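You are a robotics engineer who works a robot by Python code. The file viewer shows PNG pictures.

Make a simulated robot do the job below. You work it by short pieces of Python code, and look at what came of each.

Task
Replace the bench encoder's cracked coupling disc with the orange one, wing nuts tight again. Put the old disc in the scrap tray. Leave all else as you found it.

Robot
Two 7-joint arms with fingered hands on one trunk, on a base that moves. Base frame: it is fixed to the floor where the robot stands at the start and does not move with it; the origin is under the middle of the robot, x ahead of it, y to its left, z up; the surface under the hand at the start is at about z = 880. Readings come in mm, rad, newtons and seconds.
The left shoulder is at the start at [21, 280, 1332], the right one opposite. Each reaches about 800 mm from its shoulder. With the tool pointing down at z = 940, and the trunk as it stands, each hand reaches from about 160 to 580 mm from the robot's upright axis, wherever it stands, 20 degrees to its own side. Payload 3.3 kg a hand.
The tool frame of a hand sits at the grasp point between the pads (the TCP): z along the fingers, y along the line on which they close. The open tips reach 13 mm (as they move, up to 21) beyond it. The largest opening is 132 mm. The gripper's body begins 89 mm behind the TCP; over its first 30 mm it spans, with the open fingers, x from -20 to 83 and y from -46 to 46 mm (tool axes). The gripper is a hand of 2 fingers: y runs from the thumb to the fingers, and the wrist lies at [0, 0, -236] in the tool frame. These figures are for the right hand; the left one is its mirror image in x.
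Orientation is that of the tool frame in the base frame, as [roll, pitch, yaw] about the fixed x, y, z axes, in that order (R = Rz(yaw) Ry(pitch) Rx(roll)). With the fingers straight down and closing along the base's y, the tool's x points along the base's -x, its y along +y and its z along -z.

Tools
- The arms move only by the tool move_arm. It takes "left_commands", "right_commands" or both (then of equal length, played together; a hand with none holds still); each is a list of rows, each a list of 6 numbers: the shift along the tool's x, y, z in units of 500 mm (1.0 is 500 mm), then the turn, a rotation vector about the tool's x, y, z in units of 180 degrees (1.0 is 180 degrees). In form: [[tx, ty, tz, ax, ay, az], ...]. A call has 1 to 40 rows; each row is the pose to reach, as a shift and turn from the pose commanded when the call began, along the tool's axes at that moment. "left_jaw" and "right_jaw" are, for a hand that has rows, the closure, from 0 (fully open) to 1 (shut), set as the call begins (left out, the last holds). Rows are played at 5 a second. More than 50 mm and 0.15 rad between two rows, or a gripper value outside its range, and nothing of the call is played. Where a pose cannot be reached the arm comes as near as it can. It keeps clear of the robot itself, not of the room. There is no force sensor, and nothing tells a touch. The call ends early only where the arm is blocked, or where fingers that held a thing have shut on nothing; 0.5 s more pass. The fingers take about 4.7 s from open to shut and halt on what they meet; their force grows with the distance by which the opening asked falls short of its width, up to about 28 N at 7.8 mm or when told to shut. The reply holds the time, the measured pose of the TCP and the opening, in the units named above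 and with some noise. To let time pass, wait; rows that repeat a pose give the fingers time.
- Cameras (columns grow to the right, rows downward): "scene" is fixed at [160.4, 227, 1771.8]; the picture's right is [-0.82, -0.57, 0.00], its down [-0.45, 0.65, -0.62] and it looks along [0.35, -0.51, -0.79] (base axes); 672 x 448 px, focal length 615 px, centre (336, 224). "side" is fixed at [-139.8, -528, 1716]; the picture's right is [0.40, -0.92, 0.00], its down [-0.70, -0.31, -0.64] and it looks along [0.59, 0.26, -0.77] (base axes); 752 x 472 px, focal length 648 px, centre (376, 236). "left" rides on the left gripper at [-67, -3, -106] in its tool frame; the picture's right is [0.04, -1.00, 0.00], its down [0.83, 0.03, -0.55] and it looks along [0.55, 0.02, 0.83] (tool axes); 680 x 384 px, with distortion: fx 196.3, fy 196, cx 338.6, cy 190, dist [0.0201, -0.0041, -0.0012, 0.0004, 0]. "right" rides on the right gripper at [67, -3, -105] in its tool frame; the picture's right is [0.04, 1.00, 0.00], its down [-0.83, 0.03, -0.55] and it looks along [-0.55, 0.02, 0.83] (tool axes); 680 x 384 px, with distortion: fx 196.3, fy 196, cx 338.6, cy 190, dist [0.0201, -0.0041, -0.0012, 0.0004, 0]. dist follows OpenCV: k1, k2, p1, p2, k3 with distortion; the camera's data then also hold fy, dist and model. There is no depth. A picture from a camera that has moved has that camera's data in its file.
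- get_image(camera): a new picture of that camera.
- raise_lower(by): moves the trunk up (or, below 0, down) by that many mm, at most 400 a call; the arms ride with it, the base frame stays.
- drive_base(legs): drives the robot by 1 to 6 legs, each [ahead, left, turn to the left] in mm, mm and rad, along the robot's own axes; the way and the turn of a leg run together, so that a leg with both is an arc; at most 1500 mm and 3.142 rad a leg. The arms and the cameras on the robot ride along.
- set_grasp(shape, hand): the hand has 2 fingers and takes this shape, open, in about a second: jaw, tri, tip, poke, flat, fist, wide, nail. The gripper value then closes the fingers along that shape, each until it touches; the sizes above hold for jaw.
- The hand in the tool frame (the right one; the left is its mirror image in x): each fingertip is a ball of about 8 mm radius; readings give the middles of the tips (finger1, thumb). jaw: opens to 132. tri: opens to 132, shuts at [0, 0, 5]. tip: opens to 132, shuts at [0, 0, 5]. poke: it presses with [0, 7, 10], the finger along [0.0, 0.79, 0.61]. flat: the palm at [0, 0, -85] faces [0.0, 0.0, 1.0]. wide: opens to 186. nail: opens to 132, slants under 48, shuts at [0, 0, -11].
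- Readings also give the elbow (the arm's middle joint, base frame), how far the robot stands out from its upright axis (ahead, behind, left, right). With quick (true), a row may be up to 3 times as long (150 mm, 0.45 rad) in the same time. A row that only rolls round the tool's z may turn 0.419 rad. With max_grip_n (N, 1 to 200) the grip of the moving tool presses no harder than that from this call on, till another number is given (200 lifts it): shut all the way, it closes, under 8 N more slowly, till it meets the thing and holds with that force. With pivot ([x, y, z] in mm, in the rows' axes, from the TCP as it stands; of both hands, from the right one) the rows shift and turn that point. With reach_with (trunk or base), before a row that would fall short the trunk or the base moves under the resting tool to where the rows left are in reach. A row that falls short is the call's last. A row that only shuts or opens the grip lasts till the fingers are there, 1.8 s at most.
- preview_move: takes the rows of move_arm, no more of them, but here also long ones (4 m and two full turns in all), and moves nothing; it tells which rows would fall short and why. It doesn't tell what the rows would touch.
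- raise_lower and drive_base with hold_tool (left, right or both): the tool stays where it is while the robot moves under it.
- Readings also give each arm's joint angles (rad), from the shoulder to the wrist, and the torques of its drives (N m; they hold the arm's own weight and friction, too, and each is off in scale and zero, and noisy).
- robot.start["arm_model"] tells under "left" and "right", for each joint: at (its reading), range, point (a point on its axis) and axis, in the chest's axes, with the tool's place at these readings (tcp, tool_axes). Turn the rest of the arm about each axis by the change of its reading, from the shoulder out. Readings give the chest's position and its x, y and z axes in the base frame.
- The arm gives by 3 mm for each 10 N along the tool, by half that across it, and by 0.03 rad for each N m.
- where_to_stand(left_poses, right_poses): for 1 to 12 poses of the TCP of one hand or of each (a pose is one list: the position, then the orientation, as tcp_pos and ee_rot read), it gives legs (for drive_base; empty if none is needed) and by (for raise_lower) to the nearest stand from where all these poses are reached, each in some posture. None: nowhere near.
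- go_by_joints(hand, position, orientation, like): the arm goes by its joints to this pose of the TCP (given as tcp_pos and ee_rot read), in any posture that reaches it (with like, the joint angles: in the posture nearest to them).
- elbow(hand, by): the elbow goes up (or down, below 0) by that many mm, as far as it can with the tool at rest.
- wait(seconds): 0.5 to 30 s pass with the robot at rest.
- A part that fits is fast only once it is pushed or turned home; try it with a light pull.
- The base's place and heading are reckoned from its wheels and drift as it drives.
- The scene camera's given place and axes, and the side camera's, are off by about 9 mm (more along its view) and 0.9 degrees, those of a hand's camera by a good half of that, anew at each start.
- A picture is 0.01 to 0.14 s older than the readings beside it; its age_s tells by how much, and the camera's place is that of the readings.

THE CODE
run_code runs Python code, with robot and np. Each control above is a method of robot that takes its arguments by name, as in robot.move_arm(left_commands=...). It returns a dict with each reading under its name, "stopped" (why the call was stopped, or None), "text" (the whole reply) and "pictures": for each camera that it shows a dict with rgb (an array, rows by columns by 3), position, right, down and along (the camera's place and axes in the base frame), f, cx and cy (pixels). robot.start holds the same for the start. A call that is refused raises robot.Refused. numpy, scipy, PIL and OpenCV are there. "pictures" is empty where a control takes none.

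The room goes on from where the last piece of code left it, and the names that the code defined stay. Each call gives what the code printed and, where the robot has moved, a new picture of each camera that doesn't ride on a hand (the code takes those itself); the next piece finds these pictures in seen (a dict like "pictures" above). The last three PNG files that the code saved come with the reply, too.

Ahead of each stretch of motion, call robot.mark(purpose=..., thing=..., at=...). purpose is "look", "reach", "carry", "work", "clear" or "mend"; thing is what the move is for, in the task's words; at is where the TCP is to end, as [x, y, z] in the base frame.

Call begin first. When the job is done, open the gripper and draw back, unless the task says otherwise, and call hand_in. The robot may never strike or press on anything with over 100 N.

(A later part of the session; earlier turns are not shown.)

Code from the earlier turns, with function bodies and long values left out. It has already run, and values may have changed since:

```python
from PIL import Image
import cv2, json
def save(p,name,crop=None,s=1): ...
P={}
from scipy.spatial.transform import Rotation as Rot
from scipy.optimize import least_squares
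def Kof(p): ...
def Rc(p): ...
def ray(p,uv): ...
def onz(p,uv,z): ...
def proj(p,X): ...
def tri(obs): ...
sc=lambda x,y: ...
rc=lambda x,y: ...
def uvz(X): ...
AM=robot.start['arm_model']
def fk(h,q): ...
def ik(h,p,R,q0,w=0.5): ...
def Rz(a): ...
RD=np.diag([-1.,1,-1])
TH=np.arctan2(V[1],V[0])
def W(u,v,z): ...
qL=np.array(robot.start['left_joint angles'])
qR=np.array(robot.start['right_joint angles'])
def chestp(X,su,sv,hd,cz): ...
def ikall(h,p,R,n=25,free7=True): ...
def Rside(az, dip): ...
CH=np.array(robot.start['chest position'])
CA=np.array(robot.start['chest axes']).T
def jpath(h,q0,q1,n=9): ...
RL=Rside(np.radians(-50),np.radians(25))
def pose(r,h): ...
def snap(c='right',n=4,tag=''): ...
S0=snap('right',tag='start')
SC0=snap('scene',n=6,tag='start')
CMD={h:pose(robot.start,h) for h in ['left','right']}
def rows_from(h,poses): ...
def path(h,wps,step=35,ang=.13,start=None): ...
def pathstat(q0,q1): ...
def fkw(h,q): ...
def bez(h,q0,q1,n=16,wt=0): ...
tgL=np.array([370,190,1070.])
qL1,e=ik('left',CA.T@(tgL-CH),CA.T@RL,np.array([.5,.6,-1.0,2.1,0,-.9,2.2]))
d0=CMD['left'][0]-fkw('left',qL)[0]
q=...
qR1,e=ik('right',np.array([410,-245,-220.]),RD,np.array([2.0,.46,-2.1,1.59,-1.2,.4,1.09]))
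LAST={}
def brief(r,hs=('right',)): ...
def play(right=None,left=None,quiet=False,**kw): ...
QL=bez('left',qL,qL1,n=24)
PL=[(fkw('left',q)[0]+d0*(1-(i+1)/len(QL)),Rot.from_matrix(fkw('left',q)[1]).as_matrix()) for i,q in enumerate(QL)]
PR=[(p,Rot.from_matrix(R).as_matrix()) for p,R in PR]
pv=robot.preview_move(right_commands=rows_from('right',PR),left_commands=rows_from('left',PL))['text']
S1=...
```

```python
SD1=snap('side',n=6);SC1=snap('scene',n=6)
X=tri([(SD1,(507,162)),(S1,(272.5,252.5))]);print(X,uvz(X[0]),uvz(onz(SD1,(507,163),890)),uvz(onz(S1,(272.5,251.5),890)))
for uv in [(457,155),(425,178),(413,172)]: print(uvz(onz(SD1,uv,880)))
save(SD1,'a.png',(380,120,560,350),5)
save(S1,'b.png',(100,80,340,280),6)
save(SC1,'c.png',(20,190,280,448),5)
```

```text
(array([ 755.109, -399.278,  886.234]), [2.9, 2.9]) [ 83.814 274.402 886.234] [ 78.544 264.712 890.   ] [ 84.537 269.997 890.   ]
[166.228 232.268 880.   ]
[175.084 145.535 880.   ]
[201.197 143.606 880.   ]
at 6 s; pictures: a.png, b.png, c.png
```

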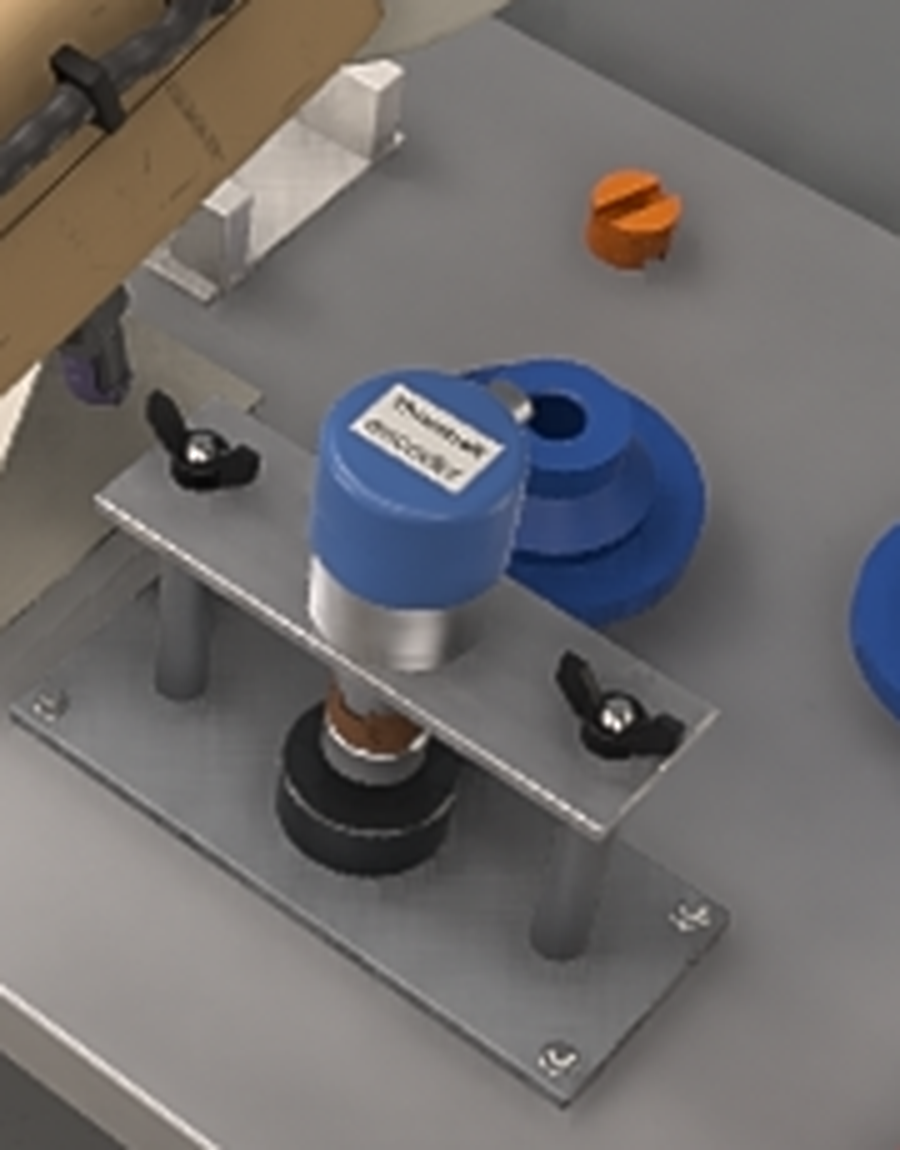

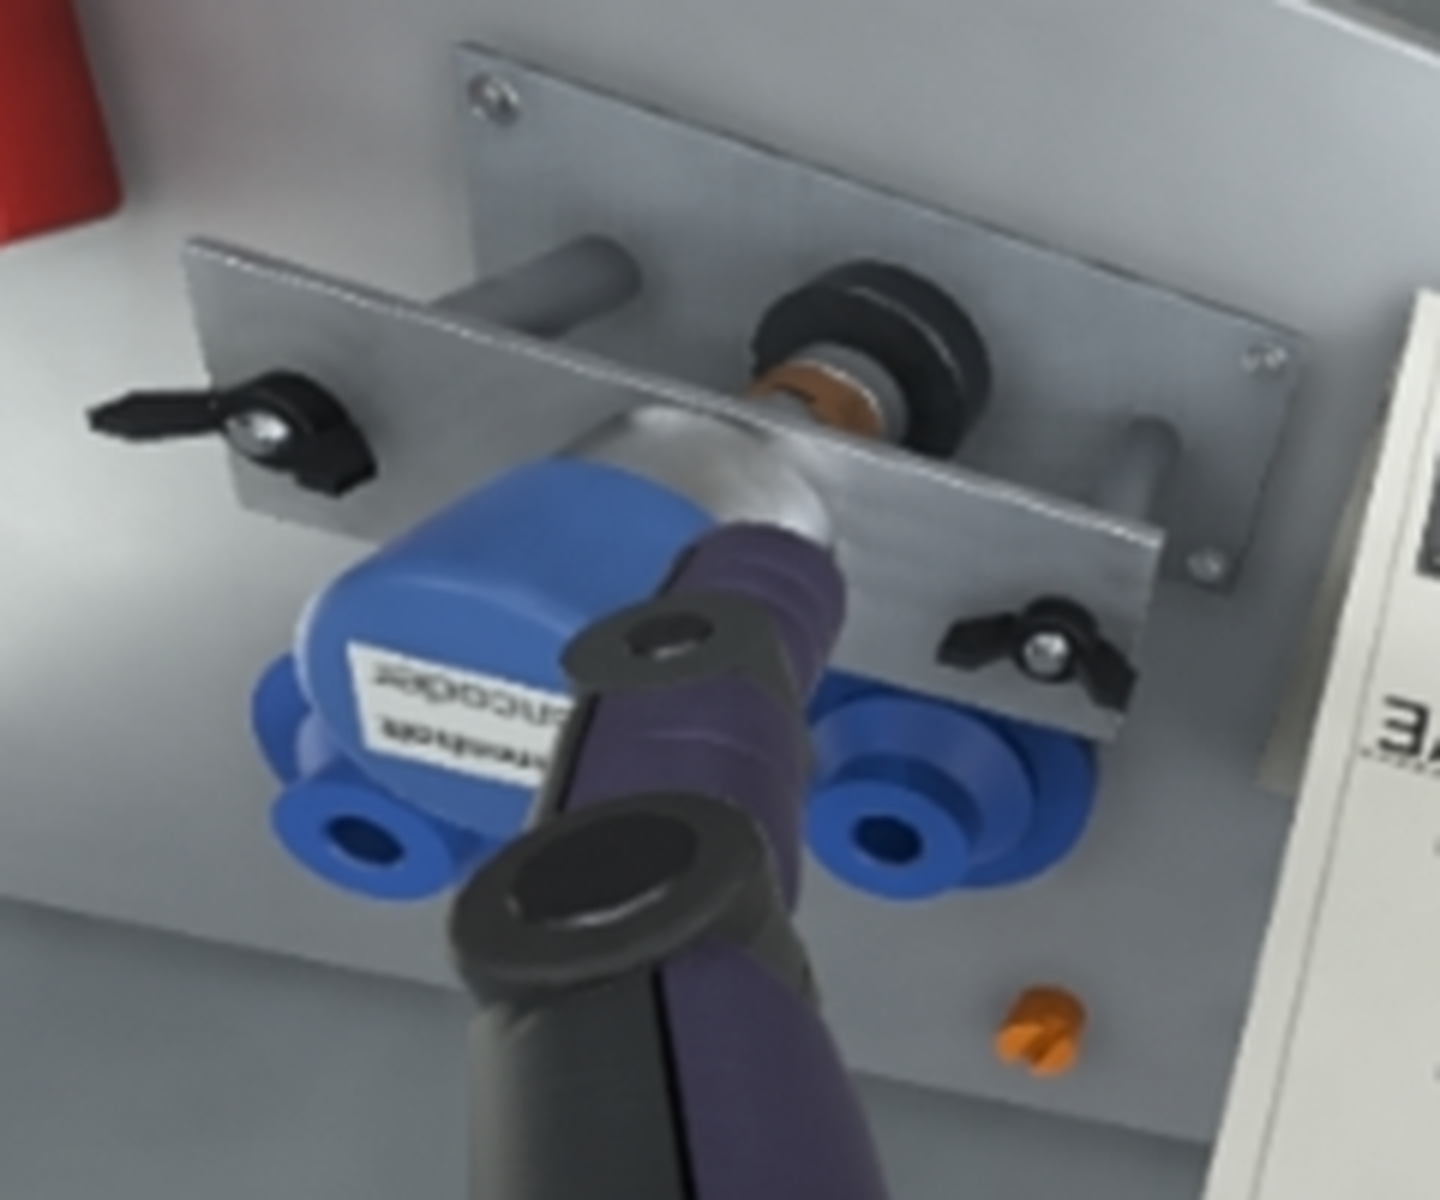

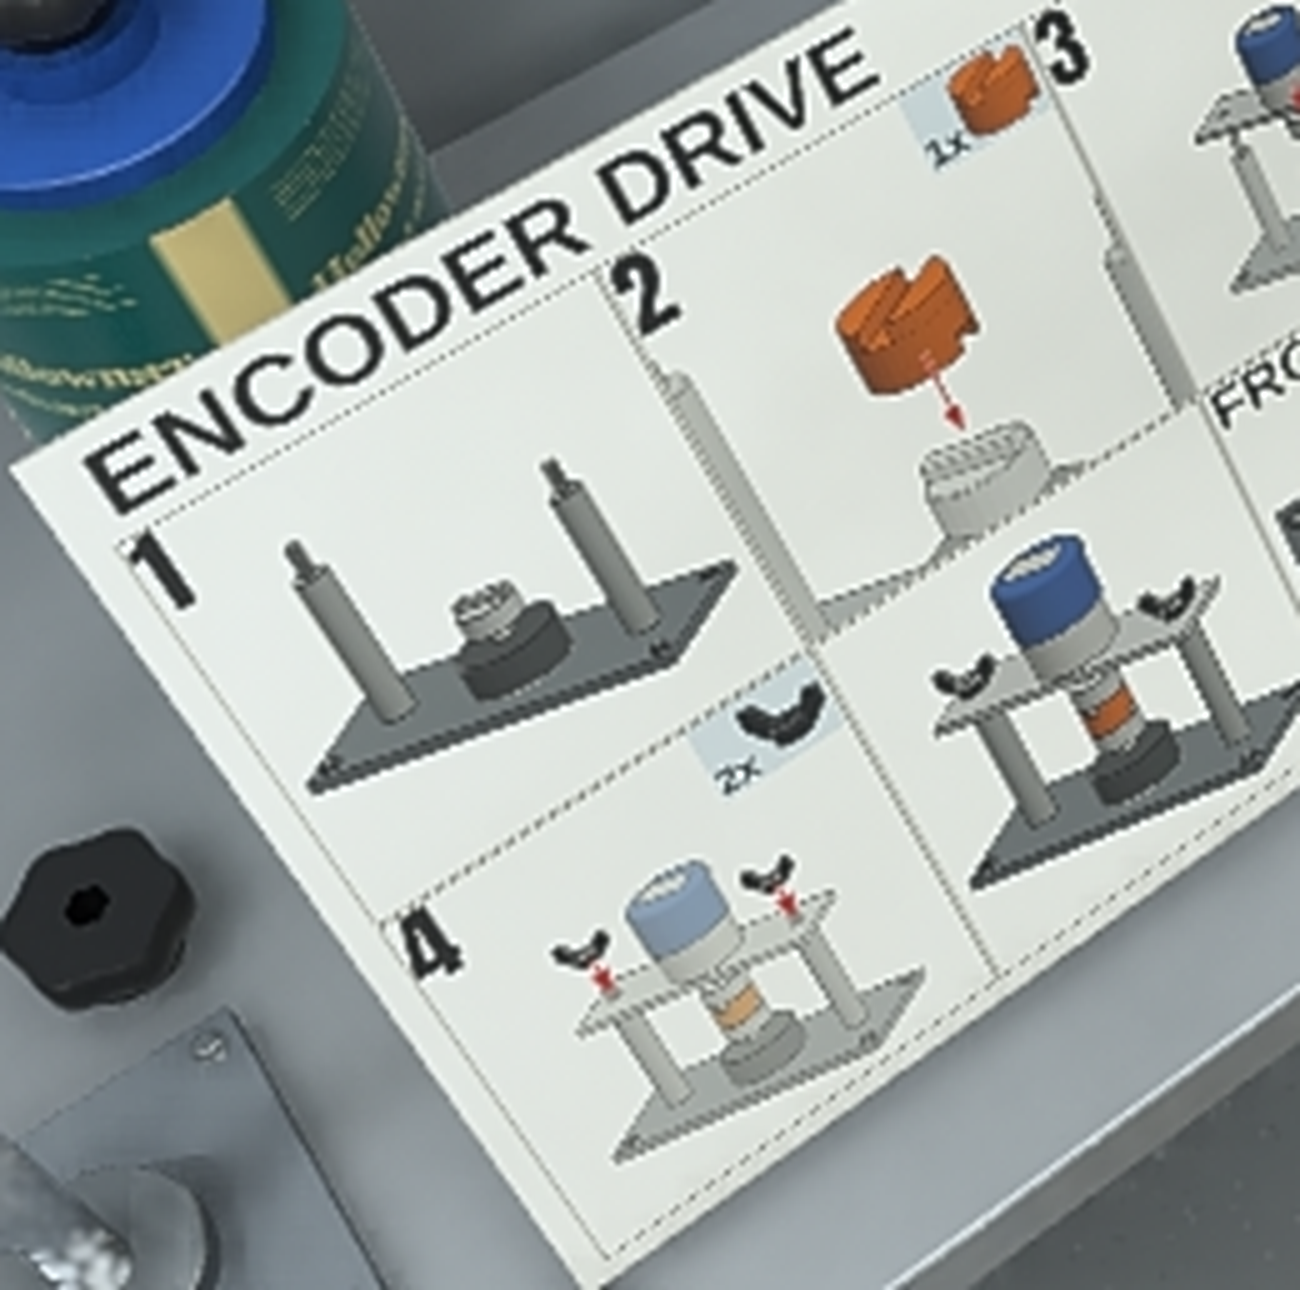

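```python
def Rtool(yaw,tilt=0):
    # right hand, yaw (deg) from the bench normal, fingers leaning away from the camera side by tilt (deg)
    return Rz(TH+np.radians(yaw))@Rot.from_euler('y',-np.radians(tilt)).as_matrix()@RD
def ikm(h,p,R,q0):
    rg=np.array(AM[h]['range'])
    def f(q):
        a,b,_=fk(h,q);mg=np.minimum(q-rg[:,0],rg[:,1]-q)
        return np.r_[a-p,300*cv2.Rodrigues(b@R.T)[0].ravel(),2*np.exp(-mg*2.5)]
    s=least_squares(f,q0,bounds=(rg[:,0],rg[:,1]),max_nfev=100);q=s.x
    return q,np.linalg.norm(s.fun[:6]),np.minimum(q-rg[:,0],rg[:,1]-q).min()
for su,sv,hd,cz in [(170,-350,0,1231),(170,-350,5,1231),(170,-330,0,1251),(190,-370,0,1211),(130,-350,10,1231)]:
    print('stand',su,sv,hd,cz);H=TH+np.radians(hd)
    RLs=Rside(TH+np.radians(-50),np.radians(25))
    for h,n,X,R in [('left','enc',W(0,0,1035),RLs),('left','encup',W(0,0,1100),RLs),('left','park',W(300,-130,1100),RLs),('left','park2',W(380,-100,1100),Rside(TH+np.radians(-50),np.radians(25))),('right','nR',W(-75,0,1000),Rtool(0)),('right','nL',W(75,0,1000),Rtool(0)),('right','nLup',W(75,0,1090),Rtool(0)),('right','disc',W(0,0,935),Rtool(30,22)),('right','discup',W(0,0,1030),Rtool(30,22)),('right','tray',W(-255,-25,920),Rtool(0)),('right','new',W(83,270,893),Rtool(15,22))]:
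        q,e,m=ikm(h,chestp(X,su,sv,H,cz),Rz(-H)@R,np.array([.7,.3,-1.2,1.6,0,-.7,2.3]) if h=='left' else qR1)
        print(' ',h,n,q.round(2),round(e,1),round(m,2))
SL1=snap('left');save(SL1,'a.png',s=2)
print([ (onz(P['left'],uv,z)).round() for uv,z in [((380,180),600),((383,218),800),((392,272),1000)]])
```

```text
stand 170 -350 0 1231
  left enc [ 0.64 -0.07 -1.21  1.97 -0.09 -1.23  2.28] 0.0 0.33
  left encup [ 0.5  -0.3  -1.    2.02  0.   -1.43  1.87] 0.0 0.11
  left park [-0.42  1.71 -0.08  2.51  0.    0.1   2.86] 125.8 0.0
  left park2 [-1.15  1.19  1.17  2.51 -0.58  0.36  2.93] 73.2 0.0
  right nR [ 2.2   0.53 -2.17  2.04 -1.11  0.37  1.43] 0.0 0.36
  right nL [ 2.15  0.07 -2.06  1.8  -1.    0.47  1.72] 0.0 0.46
  right nLup [ 2.39  0.07 -2.06  1.74 -1.01  0.74  1.68] 0.0 0.45
  right disc [ 1.89  0.53 -2.06  2.32 -1.   -0.36  1.17] 0.0 0.19
  right discup [ 2.24  0.56 -2.01  2.37 -1.   -0.01  1.26] 0.0 0.14
  right tray [ 2.02  1.1  -2.23  1.95 -1.27  0.1   0.79] 0.0 0.2
  right new [ 1.51 -0.3  -2.57  0.31 -0.67  0.61  0.9 ] 5.8 0.0
stand 170 -350 5 1231
  left enc [ 0.65 -0.14 -1.18  1.9  -0.25 -1.16  2.36] 0.0 0.27
  left encup [ 0.49 -0.38 -0.88  1.94 -0.52 -1.37  2.21] 0.1 0.02
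  left park [ 2.18  1.29 -2.57  2.51 -0.03  0.    3.  ] 109.1 0.0
  left park2 [ 0.28  1.88 -0.67  2.51  0.    0.24  2.96] 58.8 0.0
  right nR [ 2.23  0.66 -2.18  2.16 -1.14  0.34  1.5 ] 0.0 0.32
  right nL [ 2.17  0.17 -2.07  1.92 -1.01  0.43  1.81] 0.0 0.46
  right nLup [ 2.41  0.18 -2.06  1.86 -1.02  0.71  1.76] 0.0 0.44
  right disc [ 1.93  0.6  -2.1   2.43 -1.03 -0.41  1.28] 0.0 0.09
  right discup [ 2.3   0.63 -2.06  2.48 -1.02 -0.03  1.36] 0.0 0.03
  right tray [ 2.08  1.28 -2.24  2.05 -1.35  0.05  0.81] 0.0 0.11
  right new [ 1.56 -0.09 -2.13  0.53 -0.91  0.25  0.65] 0.1 0.31
stand 170 -330 0 1251
  left enc [ 0.73 -0.02 -1.44  1.99  0.16 -1.22  2.28] 0.0 0.38
  left encup [ 0.58 -0.19 -1.16  2.06  0.04 -1.41  2.05] 0.0 0.21
  left park [-0.92  1.36  0.08  2.51  0.    0.13  2.38] 127.8 0.0
  left park2 [ 0.94  1.96 -1.57  2.51 -0.01  0.37  2.68] 77.2 0.0
  right nR [ 2.15  0.56 -2.16  2.13 -1.1   0.28  1.49] 0.0 0.36
  right nL [ 2.11  0.08 -2.05  1.89 -1.    0.38  1.8 ] 0.0 0.47
  right nLup [ 2.36  0.1  -2.02  1.86 -0.99  0.65  1.77] 0.0 0.47
  right disc [ 1.83  0.51 -2.08  2.37 -1.01 -0.46  1.22] 0.0 0.14
  right discup [ 2.22  0.53 -2.04  2.46 -0.98 -0.11  1.34] 0.0 0.05
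  right tray [ 1.94  1.17 -2.2   2.01 -1.26  0.02  0.8 ] 0.0 0.21
  right new [ 1.51 -0.25 -2.35  0.43 -0.78  0.4   0.78] 0.2 0.15
stand 190 -370 0 1211
  left enc [ 0.69 -0.17 -1.1   1.86 -0.28 -1.21  2.38] 0.0 0.23
  left encup [ 0.57 -0.4  -0.85  1.89 -0.35 -1.41  2.11] 0.1 0.0
  left park [ 2.18  1.29 -2.57  2.51  0.02 -0.06  3.  ] 122.2 0.0
  left park2 [ 0.06  2.09 -0.62  2.51  0.29  0.25  3.  ] 73.7 0.0
  right nR [ 2.24  0.55 -2.2   1.93 -1.14  0.44  1.3 ] 0.0 0.32
  right nL [ 2.19  0.11 -2.1   1.75 -1.02  0.54  1.62] 0.0 0.44
  right nLup [ 2.42  0.09 -2.12  1.66 -1.04  0.81  1.55] 0.0 0.42
  right disc [ 1.95  0.63 -2.04  2.28 -1.01 -0.25  1.05] 0.0 0.24
  right discup [ 2.28  0.64 -2.01  2.29 -1.03  0.08  1.13] 0.0 0.22
  right tray [ 2.08  1.07 -2.26  1.82 -1.29  0.18  0.68] 0.0 0.18
  right new [ 1.55 -0.26 -2.57  0.31 -0.66  0.64  0.87] 13.0 0.0
stand 130 -350 10 1231
  left enc [ 0.58 -0.12 -1.03  1.96 -0.57 -1.11  2.46] 0.0 0.28
  left encup [ 0.64 -0.4  -0.69  1.94 -1.38 -1.26  2.96] 0.5 0.0
  left park [ 2.31  1.41 -2.57  2.51 -0.19  0.12  3.  ] 79.1 0.0
  left park2 [ 0.24  1.92 -0.6   2.51  0.    0.26  2.97] 23.4 0.0
  right nR [ 2.25  0.64 -2.16  2.24 -1.13  0.32  1.69] 0.0 0.27
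  right nL [ 2.17  0.14 -2.06  1.92 -1.    0.43  1.93] 0.0 0.46
  right nLup [ 2.41  0.15 -2.04  1.86 -1.01  0.71  1.88] 0.0 0.45
  right disc [ 1.97  0.46 -2.15  2.47 -1.04 -0.44  1.54] 0.0 0.04
  right discup [ 2.54  0.39 -2.35  2.51 -0.71 -0.07  1.56] 1.0 0.0
  right tray [ 2.11  1.36 -2.24  2.23 -1.4   0.01  1.01] 0.0 0.07
  right new [ 1.56 -0.02 -2.    0.65 -0.98  0.09  0.69] 0.0 0.39
[array([246.,  15., 600.]), array([249.,  42., 800.]), array([ 313.,   70., 1000.])]
at 6 s; pictures: a.png
```

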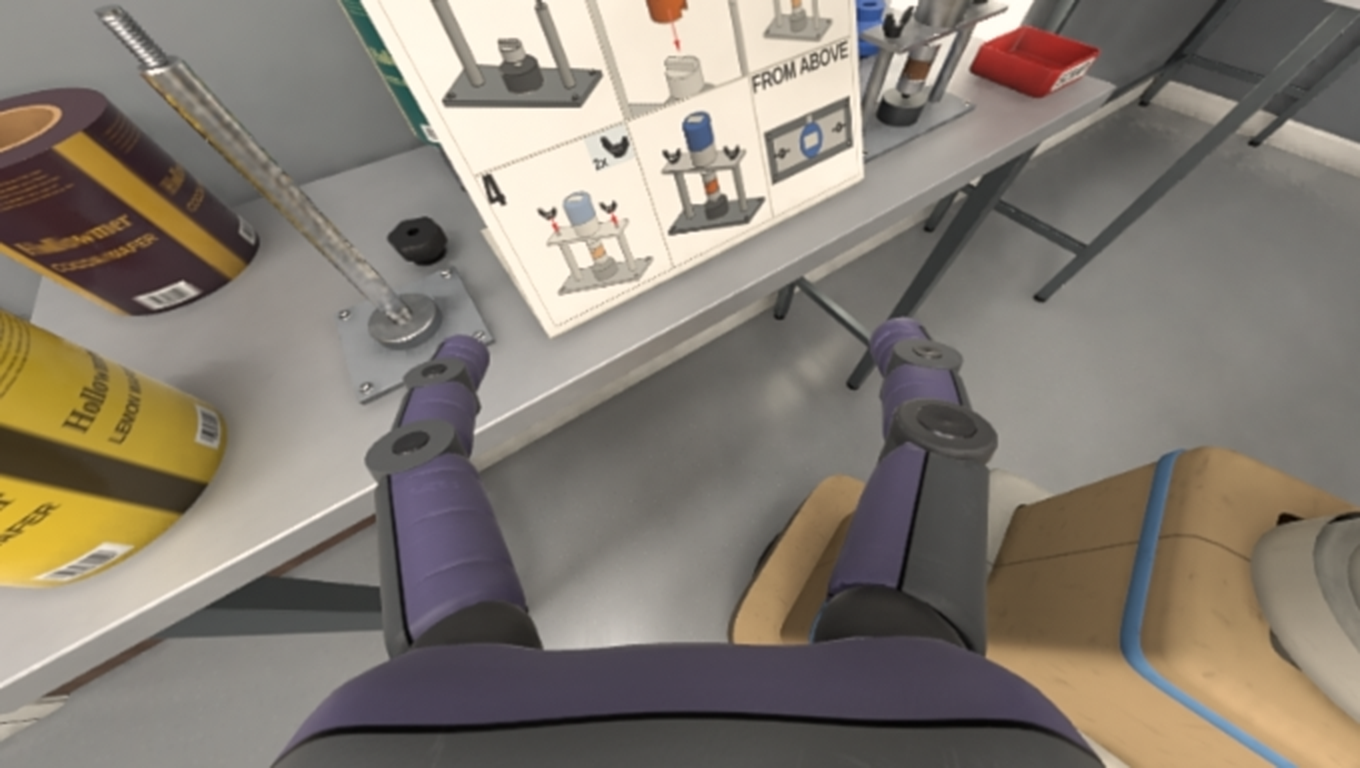

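```python
r1=lambda x,y:(100+x/6-.5,80+y/6-.5)
sd=lambda x,y:(380+x/5-.5,120+y/5-.5)
OBS={'nutR':[(S0,rc(460,594)),(S1,r1(258,428)),(SC0,sc(643,362)),(SD1,sd(618,715))],
'nutL':[(S0,rc(1052,740)),(S1,r1(1047,653)),(SC0,sc(311,572)),(SD1,sd(202,446))],
'plateFR':[(S0,rc(425,458)),(S1,r1(185,248)),(SC0,sc(730,410)),(SD1,sd(600,832))],
'plateFL':[(S0,rc(1158,651)),(S1,r1(1162,545)),(SC0,sc(328,674)),(SD1,sd(97,497))],
'screwFR':[(S0,rc(485,205)),(S1,r1(493,99)),(SC0,sc(727,594)),(SD1,sd(557,1058))],
'screwFL':[(S0,rc(1108,393)),(S1,r1(1264,356)),(SC0,sc(315,875)),(SD1,sd(48,704))],
'cone':[(S0,rc(252,802)),(S1,r1(363,839)),(SC0,sc(381,142))]}
for k,o in OBS.items(): X=tri(o[:2]);print(k,X,uvz(X[0]))
print('board top L',[uvz(onz(SC1,(22,283),z)) for z in (1120,1135,1150)])
X=tri([(SC1,(50+712/4+4,120+318/4)),(S1,(406,323))]);print('digit3',X,uvz(X[0]))
print('other bench',onz(P['left'],(85,283),880),onz(P['left'],(112,260),0))
```

```text
nutR (array([ 443.985, -471.963,  995.345]), [0.6, 0.6]) [-74.538  -3.097 995.345]
nutL (array([ 489.45 , -327.82 ,  995.788]), [0.3, 0.3]) [ 76.585  -0.605 995.788]
plateFR (array([ 413.646, -478.993,  983.703]), [0.7, 0.7]) [-89.924 -30.173 983.703]
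plateFL (array([ 467.268, -302.793,  985.434]), [0.4, 0.4]) [ 94.251 -29.    985.434]
screwFR (array([ 403.483, -486.491,  878.353]), [0.2, 0.2]) [-100.008  -37.778  878.353]
screwFL (array([ 460.379, -292.492,  882.718]), [0.2, 0.2]) [102.161 -38.54  882.718]
cone (array([ 613.958, -577.368,  929.981]), [0.2, 0.2]) [-127.121  189.869  929.981]
board top L [array([ 557.768,   96.124, 1120.   ]), array([ 556.775,   83.001, 1135.   ]), array([ 555.781,   69.877, 1150.   ])]
digit3 (array([ 603.019, -157.333, 1103.906]), [0.7, 0.7]) [ 272.371   59.658 1103.906]
other bench [118.464 855.59  880.   ] [-898.522 2336.808    0.   ]
at 6 s; pictures: none, as the robot has not moved
```

```python
def leg(cur,tgt):
    th=tgt[2]-cur[2];d=Rz(-cur[2]-th/2)@np.array([tgt[0]-cur[0],tgt[1]-cur[1],0])/np.sinc(th/2/np.pi)
    return [float(d[0]),float(d[1]),float(th)]
ST=[*W(170,-430,0)[:2],TH]
lg=leg(LAST['r']['robot x, y, heading'],ST);print(ST,lg)
robot.mark(purpose='reach',thing='wing nut',at=W(-75,-18,1106).tolist())
r=robot.drive_base(legs=[lg]);print(r['text']);LAST['r']=r
CMD={h:pose(r,h) for h in ['left','right']}
S2=snap('right',tag='stand');save(S2,'r.png',s=2)
SL2=snap('left');save(SL2,'l.png',s=2)
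```

```text
[np.float64(104.49487579049571), np.float64(-115.88540733659671), np.float64(-0.289047435592398)] [121.73597073857171, -99.16647074900752, -0.285047435592398]
time_s: 8.0
left_tcp_pos: [508.1, -29.5, 1068.4]
left_ee_rot: [-3.136, 1.136, 1.999]
left_width: 131.9
left_shape: jaw
left_fingertips: [[0.2, 74.0, 5.0], [0.1, -74.3, 5.5]]
left_joint angles: [-0.11, 1.065, -0.204, 2.339, -0.539, -0.204, 2.595]
left_joint torques: [5.74, 6.99, 3.92, 5.39, 1.14, 0.34, 0.11]
left_elbow: [276.2, 391.5, 1180.5]
right_tcp_pos: [432.9, -463.0, 1106.7]
right_ee_rot: [3.141, 0.005, 2.866]
right_width: 131.7
right_shape: jaw
right_fingertips: [[0.5, 73.9, 5.0], [-0.7, -73.7, 4.4]]
right_joint angles: [1.958, 0.518, -1.841, 1.674, -1.459, 0.316, 1.131]
right_joint torques: [14.62, -0.76, 5.86, -1.47, -0.11, -0.04, -0.2]
right_elbow: [258.8, -570.7, 1422.9]
trunk travel left (down, up): [-612.0, 149.0]
robot x, y, heading: [102.0, -116.2, -0.276]
stands out: [457.0, 311.0, 609.0, 468.0]
chest position: [107.9, -115.3, 1330.0]
chest axes: [[0.9626, -0.2707, -0.0069], [0.2707, 0.9627, -0.0006], [0.0069, -0.0013, 1.0]]
at 8 s; pictures: scene, side, r.png, l.png
```

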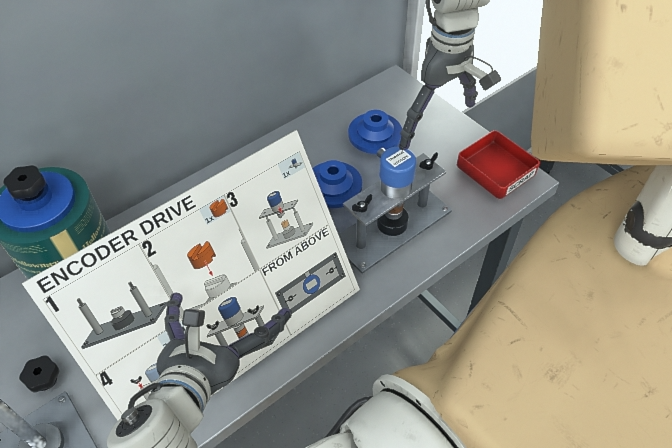

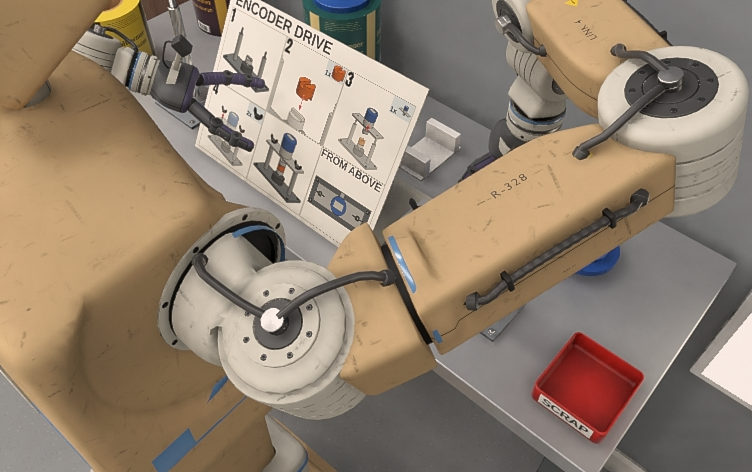

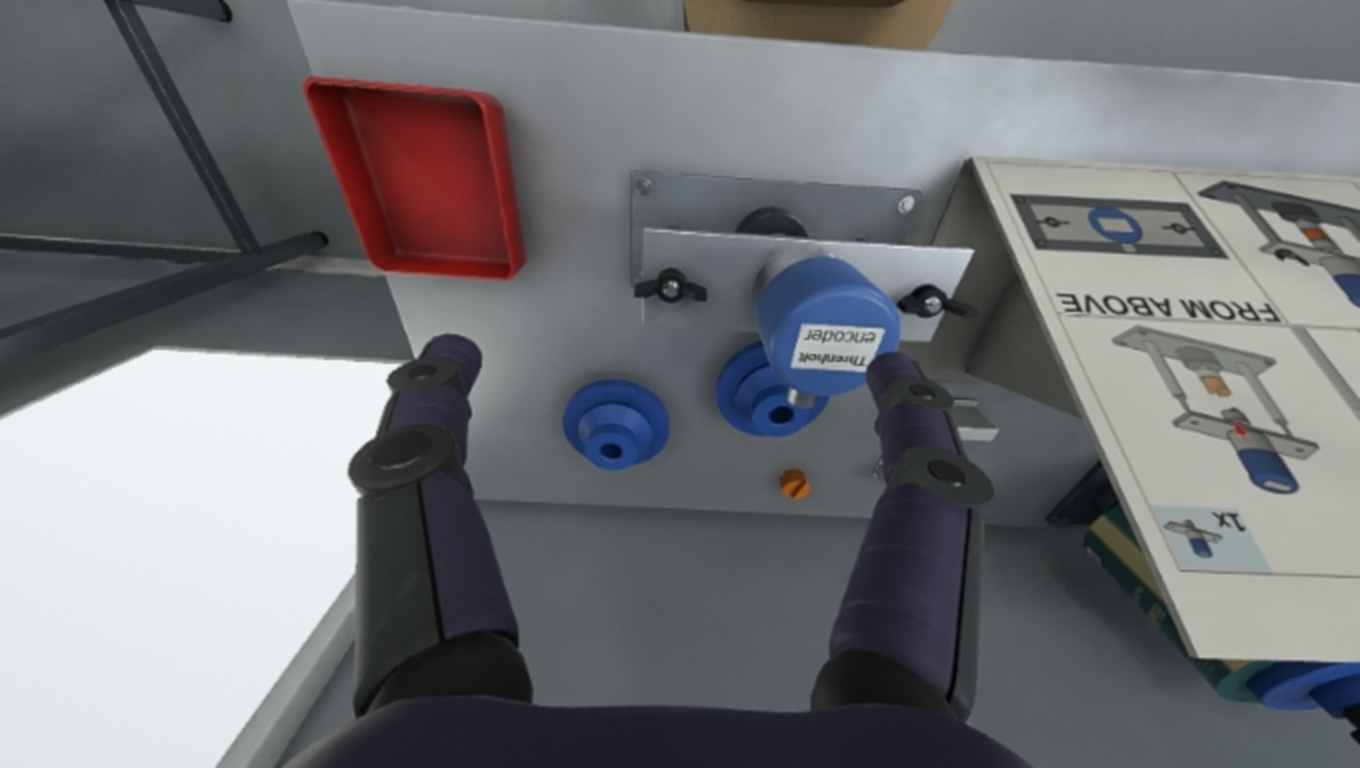

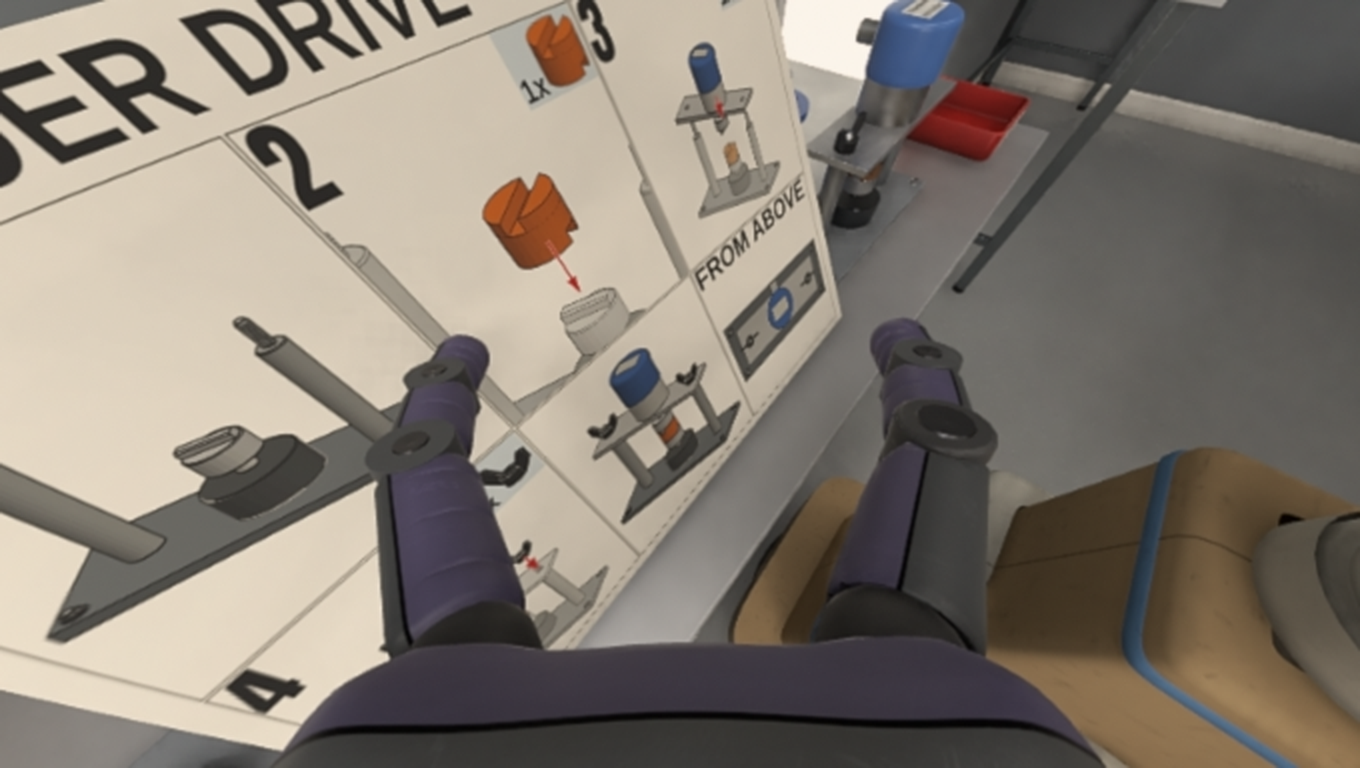

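```python
from PIL import ImageDraw
def tile(p,c,half=12,size=360,marks=None,label='',gamma=1,lines=None):
    cx,cy=int(round(c[0])),int(round(c[1]));n=2*half+1;s=size/n
    a=(255*(p['rgb']/255.)**gamma).astype(np.uint8)
    im=Image.fromarray(a).crop((cx-half,cy-half,cx+half+1,cy+half+1)).resize((size,size),Image.BICUBIC)
    d=ImageDraw.Draw(im);T=lambda q:((q[0]-cx+half+.5)*s,(q[1]-cy+half+.5)*s)
    for m in (marks if marks is not None else []):
        x,y=T(m);d.ellipse((x-1.5,y-1.5,x+1.5,y+1.5),fill=(255,0,0))
    for l in (lines or []): d.line([T(q) for q in l],fill=(0,255,0))
    d.text((3,3),f'{label} {cx},{cy}',fill=(255,255,0));im.geo=(cx-half-.5,cy-half-.5,s)
    return im
SH={}
def sheet(ts,name,cols=4):
    z=ts[0].width;im=Image.new('RGB',(z*min(cols,len(ts)),z*((len(ts)+cols-1)//cols)))
    for i,t in enumerate(ts): im.paste(t,(i%cols*z,i//cols*z))
    im.save(name);SH[name]=([t.geo for t in ts],z,cols)
def pick(name,x,y):
    g,z,cols=SH[name];i=int(y//z)*cols+int(x//z);x0,y0,s=g[i];return (x0+(x%z)/s,y0+(y%z)/s)
sheet([tile(S2,(335,143),24,500,gamma=.6),tile(S2,(468,150),24,500,gamma=.6),tile(S1,(139,152),28,500,gamma=.6),tile(S1,(273,188),22,500,gamma=.6),tile(S0,(286,228),20,500,gamma=.6),tile(SC1,(175,333),14,500,gamma=.6)],'a.png',3)
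save(S2,'b.png',(300,70,500,220),7)
```

```text
at 8 s; pictures: a.png, b.png
```

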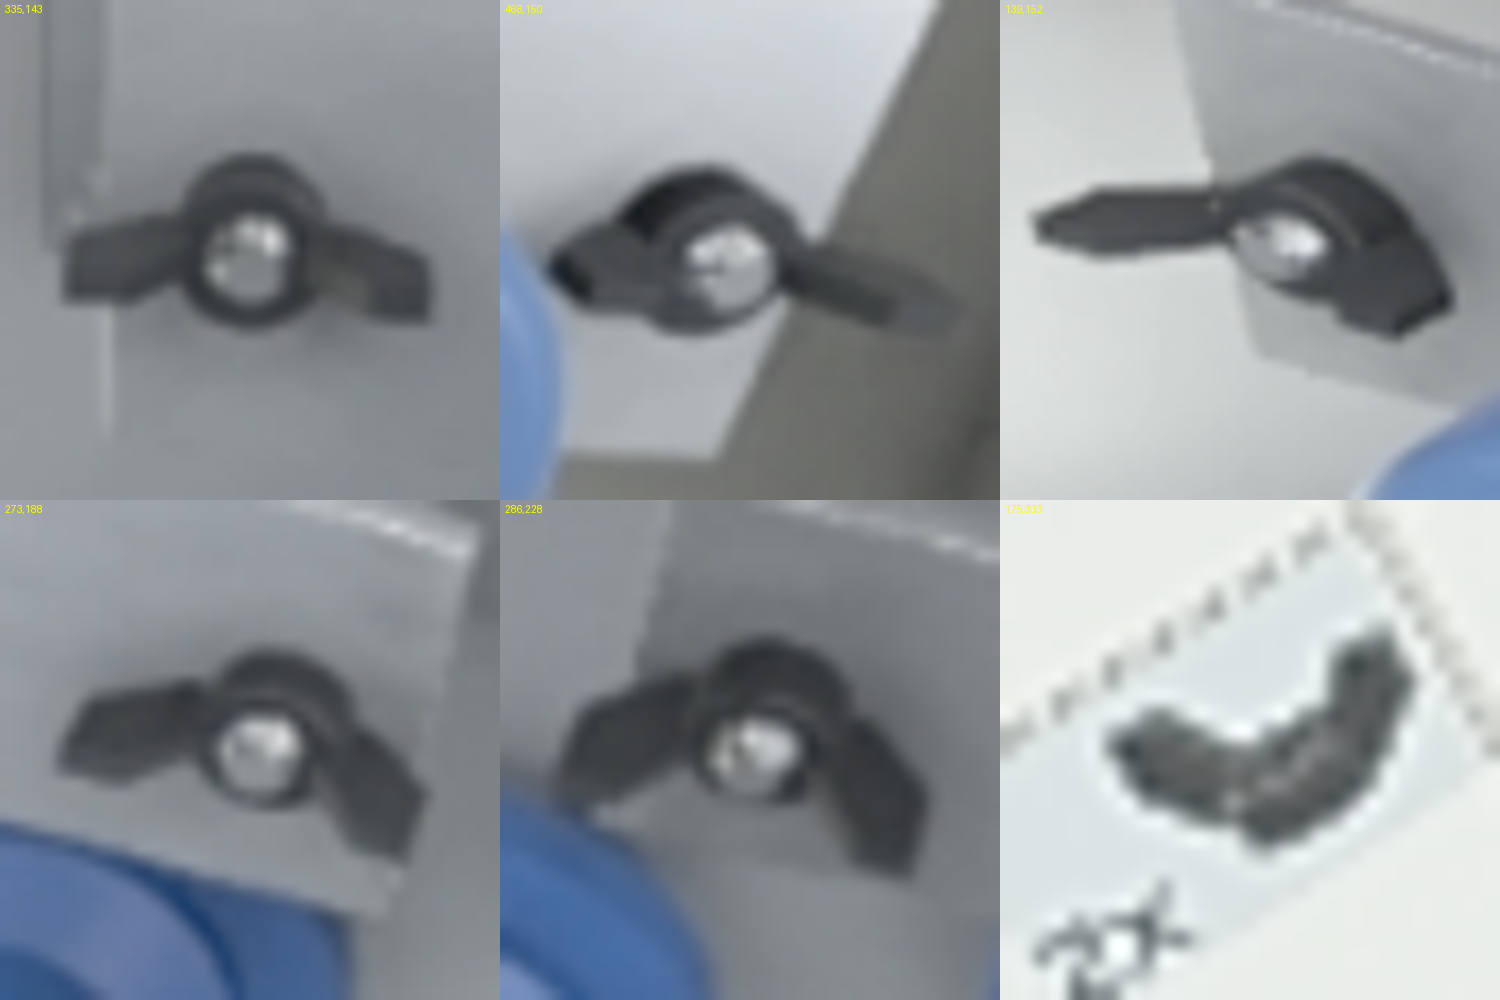

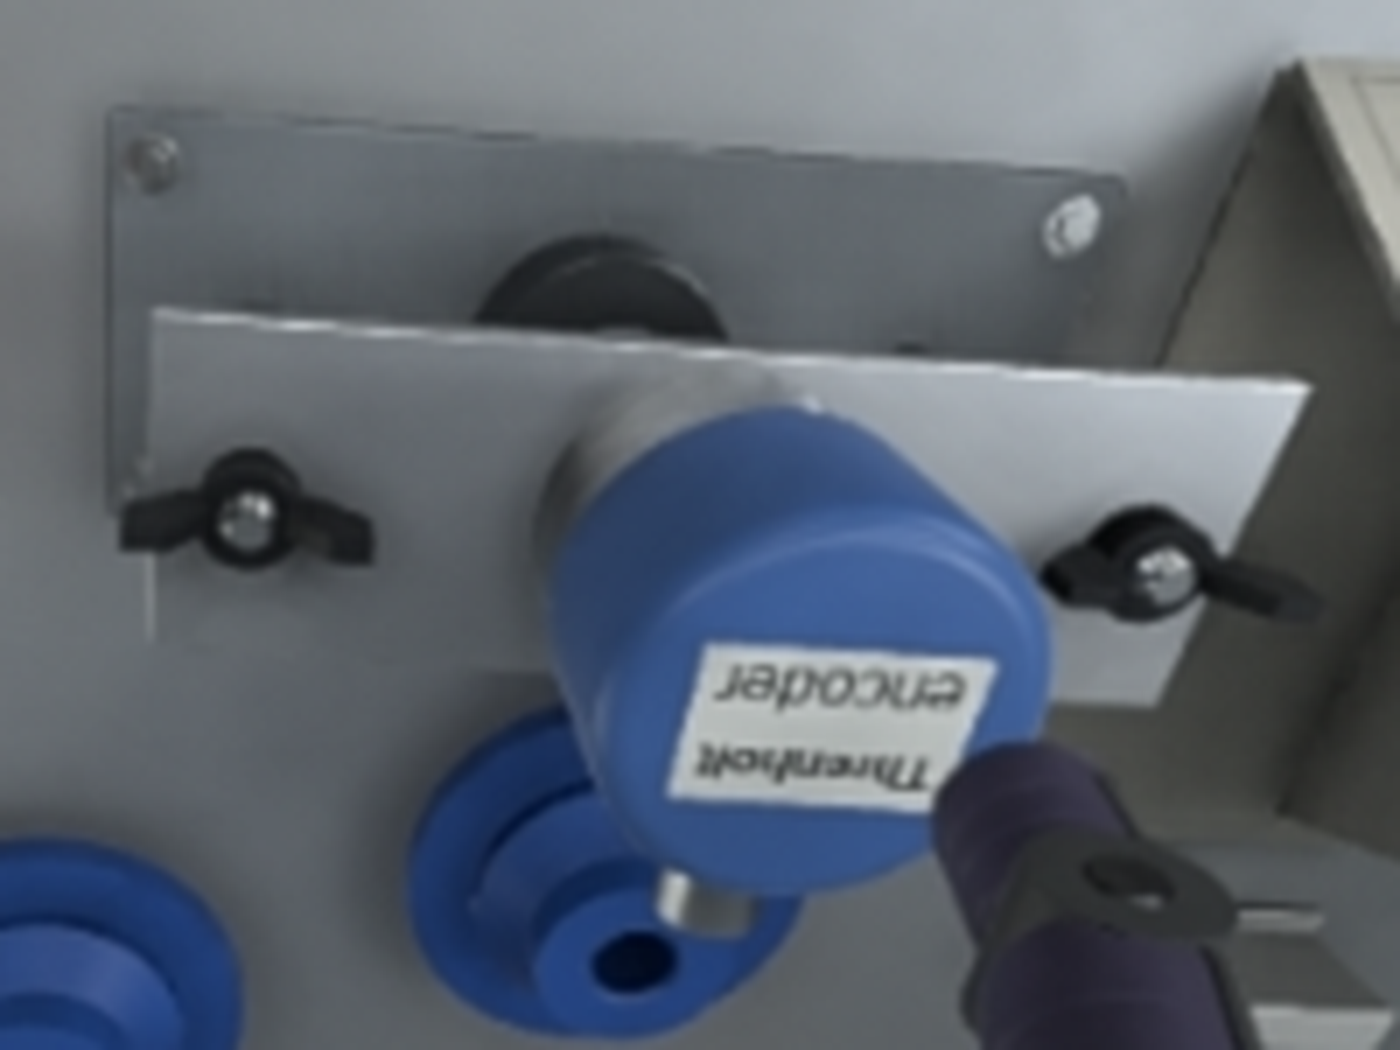

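```python
nR=onz(S2,pick('a.png',248,259),995.5);nL=onz(S2,pick('a.png',732,268),995.5);print(nR,nL,uvz(nR),uvz(nL))
def jaw(w): return float(1-w/132)
def at(p,z): return np.array([p[0],p[1],z],float)
ps=path('right',[(at(nR,1082),Rtool(-70)),(at(nR,1040),Rtool(-90),12)],ang=.1)
pv=robot.preview_move(right_commands=rows_from('right',ps))['text'];print(pv)
robot.mark(purpose='reach',thing='right wing nut',at=at(nR,1000).tolist())
r=play(ps,right_jaw=jaw(30));print(r['text'])
def rsnap(tag=''):
    p=snap('right',tag=tag);p['r']=LAST['r'];return p
S3=rsnap('hoverR');save(S3,'r.png',s=2);save(S3,'a.png',(270,90,410,230),8)
save(snap('scene'),'b.png',(360,40,500,200),7)
```

```text
[ 443.495 -469.806  995.5  ] [ 489.272 -322.48   995.5  ] [-72.61   -4.182 995.5  ] [ 81.652  -2.297 995.5  ]
every row is in reach
right fingertips at the last pose, as now bent (base frame): [[514.0, -491.0, 1035.0], [372.0, -449.0, 1035.0]]
t 12.4 stopped None
  right [441.9, -470.1, 1040.9] [-3.139, 0.004, 1.28] w 31.1 [[-0.3, 22.4, 4.7], [0.1, -24.6, 3.9]] 
   q [1.88, 0.482, -2.018, 1.611, -1.26, 0.257, 2.695] tq [14.25, -1.31, 5.56, -1.68, -0.07, 0.06, -0.22]
time_s: 12.4
left_tcp_pos: [508.2, -29.2, 1068.2]
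left_ee_rot: [-3.136, 1.136, 2.001]
left_width: 131.9
left_shape: jaw
left_fingertips: [[0.2, 74.0, 5.0], [0.1, -74.3, 5.5]]
left_joint angles: [-0.108, 1.065, -0.204, 2.34, -0.539, -0.204, 2.597]
left_joint torques: [6.5, 6.26, 3.67, 5.4, 1.06, 0.38, 0.14]
left_elbow: [276.2, 391.5, 1180.5]
right_tcp_pos: [441.9, -470.1, 1040.9]
right_ee_rot: [-3.139, 0.004, 1.28]
right_width: 31.1
right_shape: jaw
right_fingertips: [[-0.3, 22.4, 4.7], [0.1, -24.6, 3.9]]
right_joint angles: [1.88, 0.482, -2.018, 1.611, -1.26, 0.257, 2.695]
right_joint torques: [14.25, -1.31, 5.56, -1.68, -0.07, 0.06, -0.22]
right_elbow: [270.9, -566.3, 1403.5]
right joints allow a turn about the tool's z of: [0.349, -5.934]
trunk travel left (down, up): [-612.0, 149.0]
robot x, y, heading: [101.9, -116.1, -0.276]
stands out: [485.0, 311.0, 609.0, 464.0]
chest position: [108.0, -115.2, 1329.6]
chest axes: [[0.9627, -0.2706, -0.0071], [0.2706, 0.9627, -0.0007], [0.007, -0.0012, 1.0]]
at 12 s; pictures: scene, side, r.png, a.png, b.png
```

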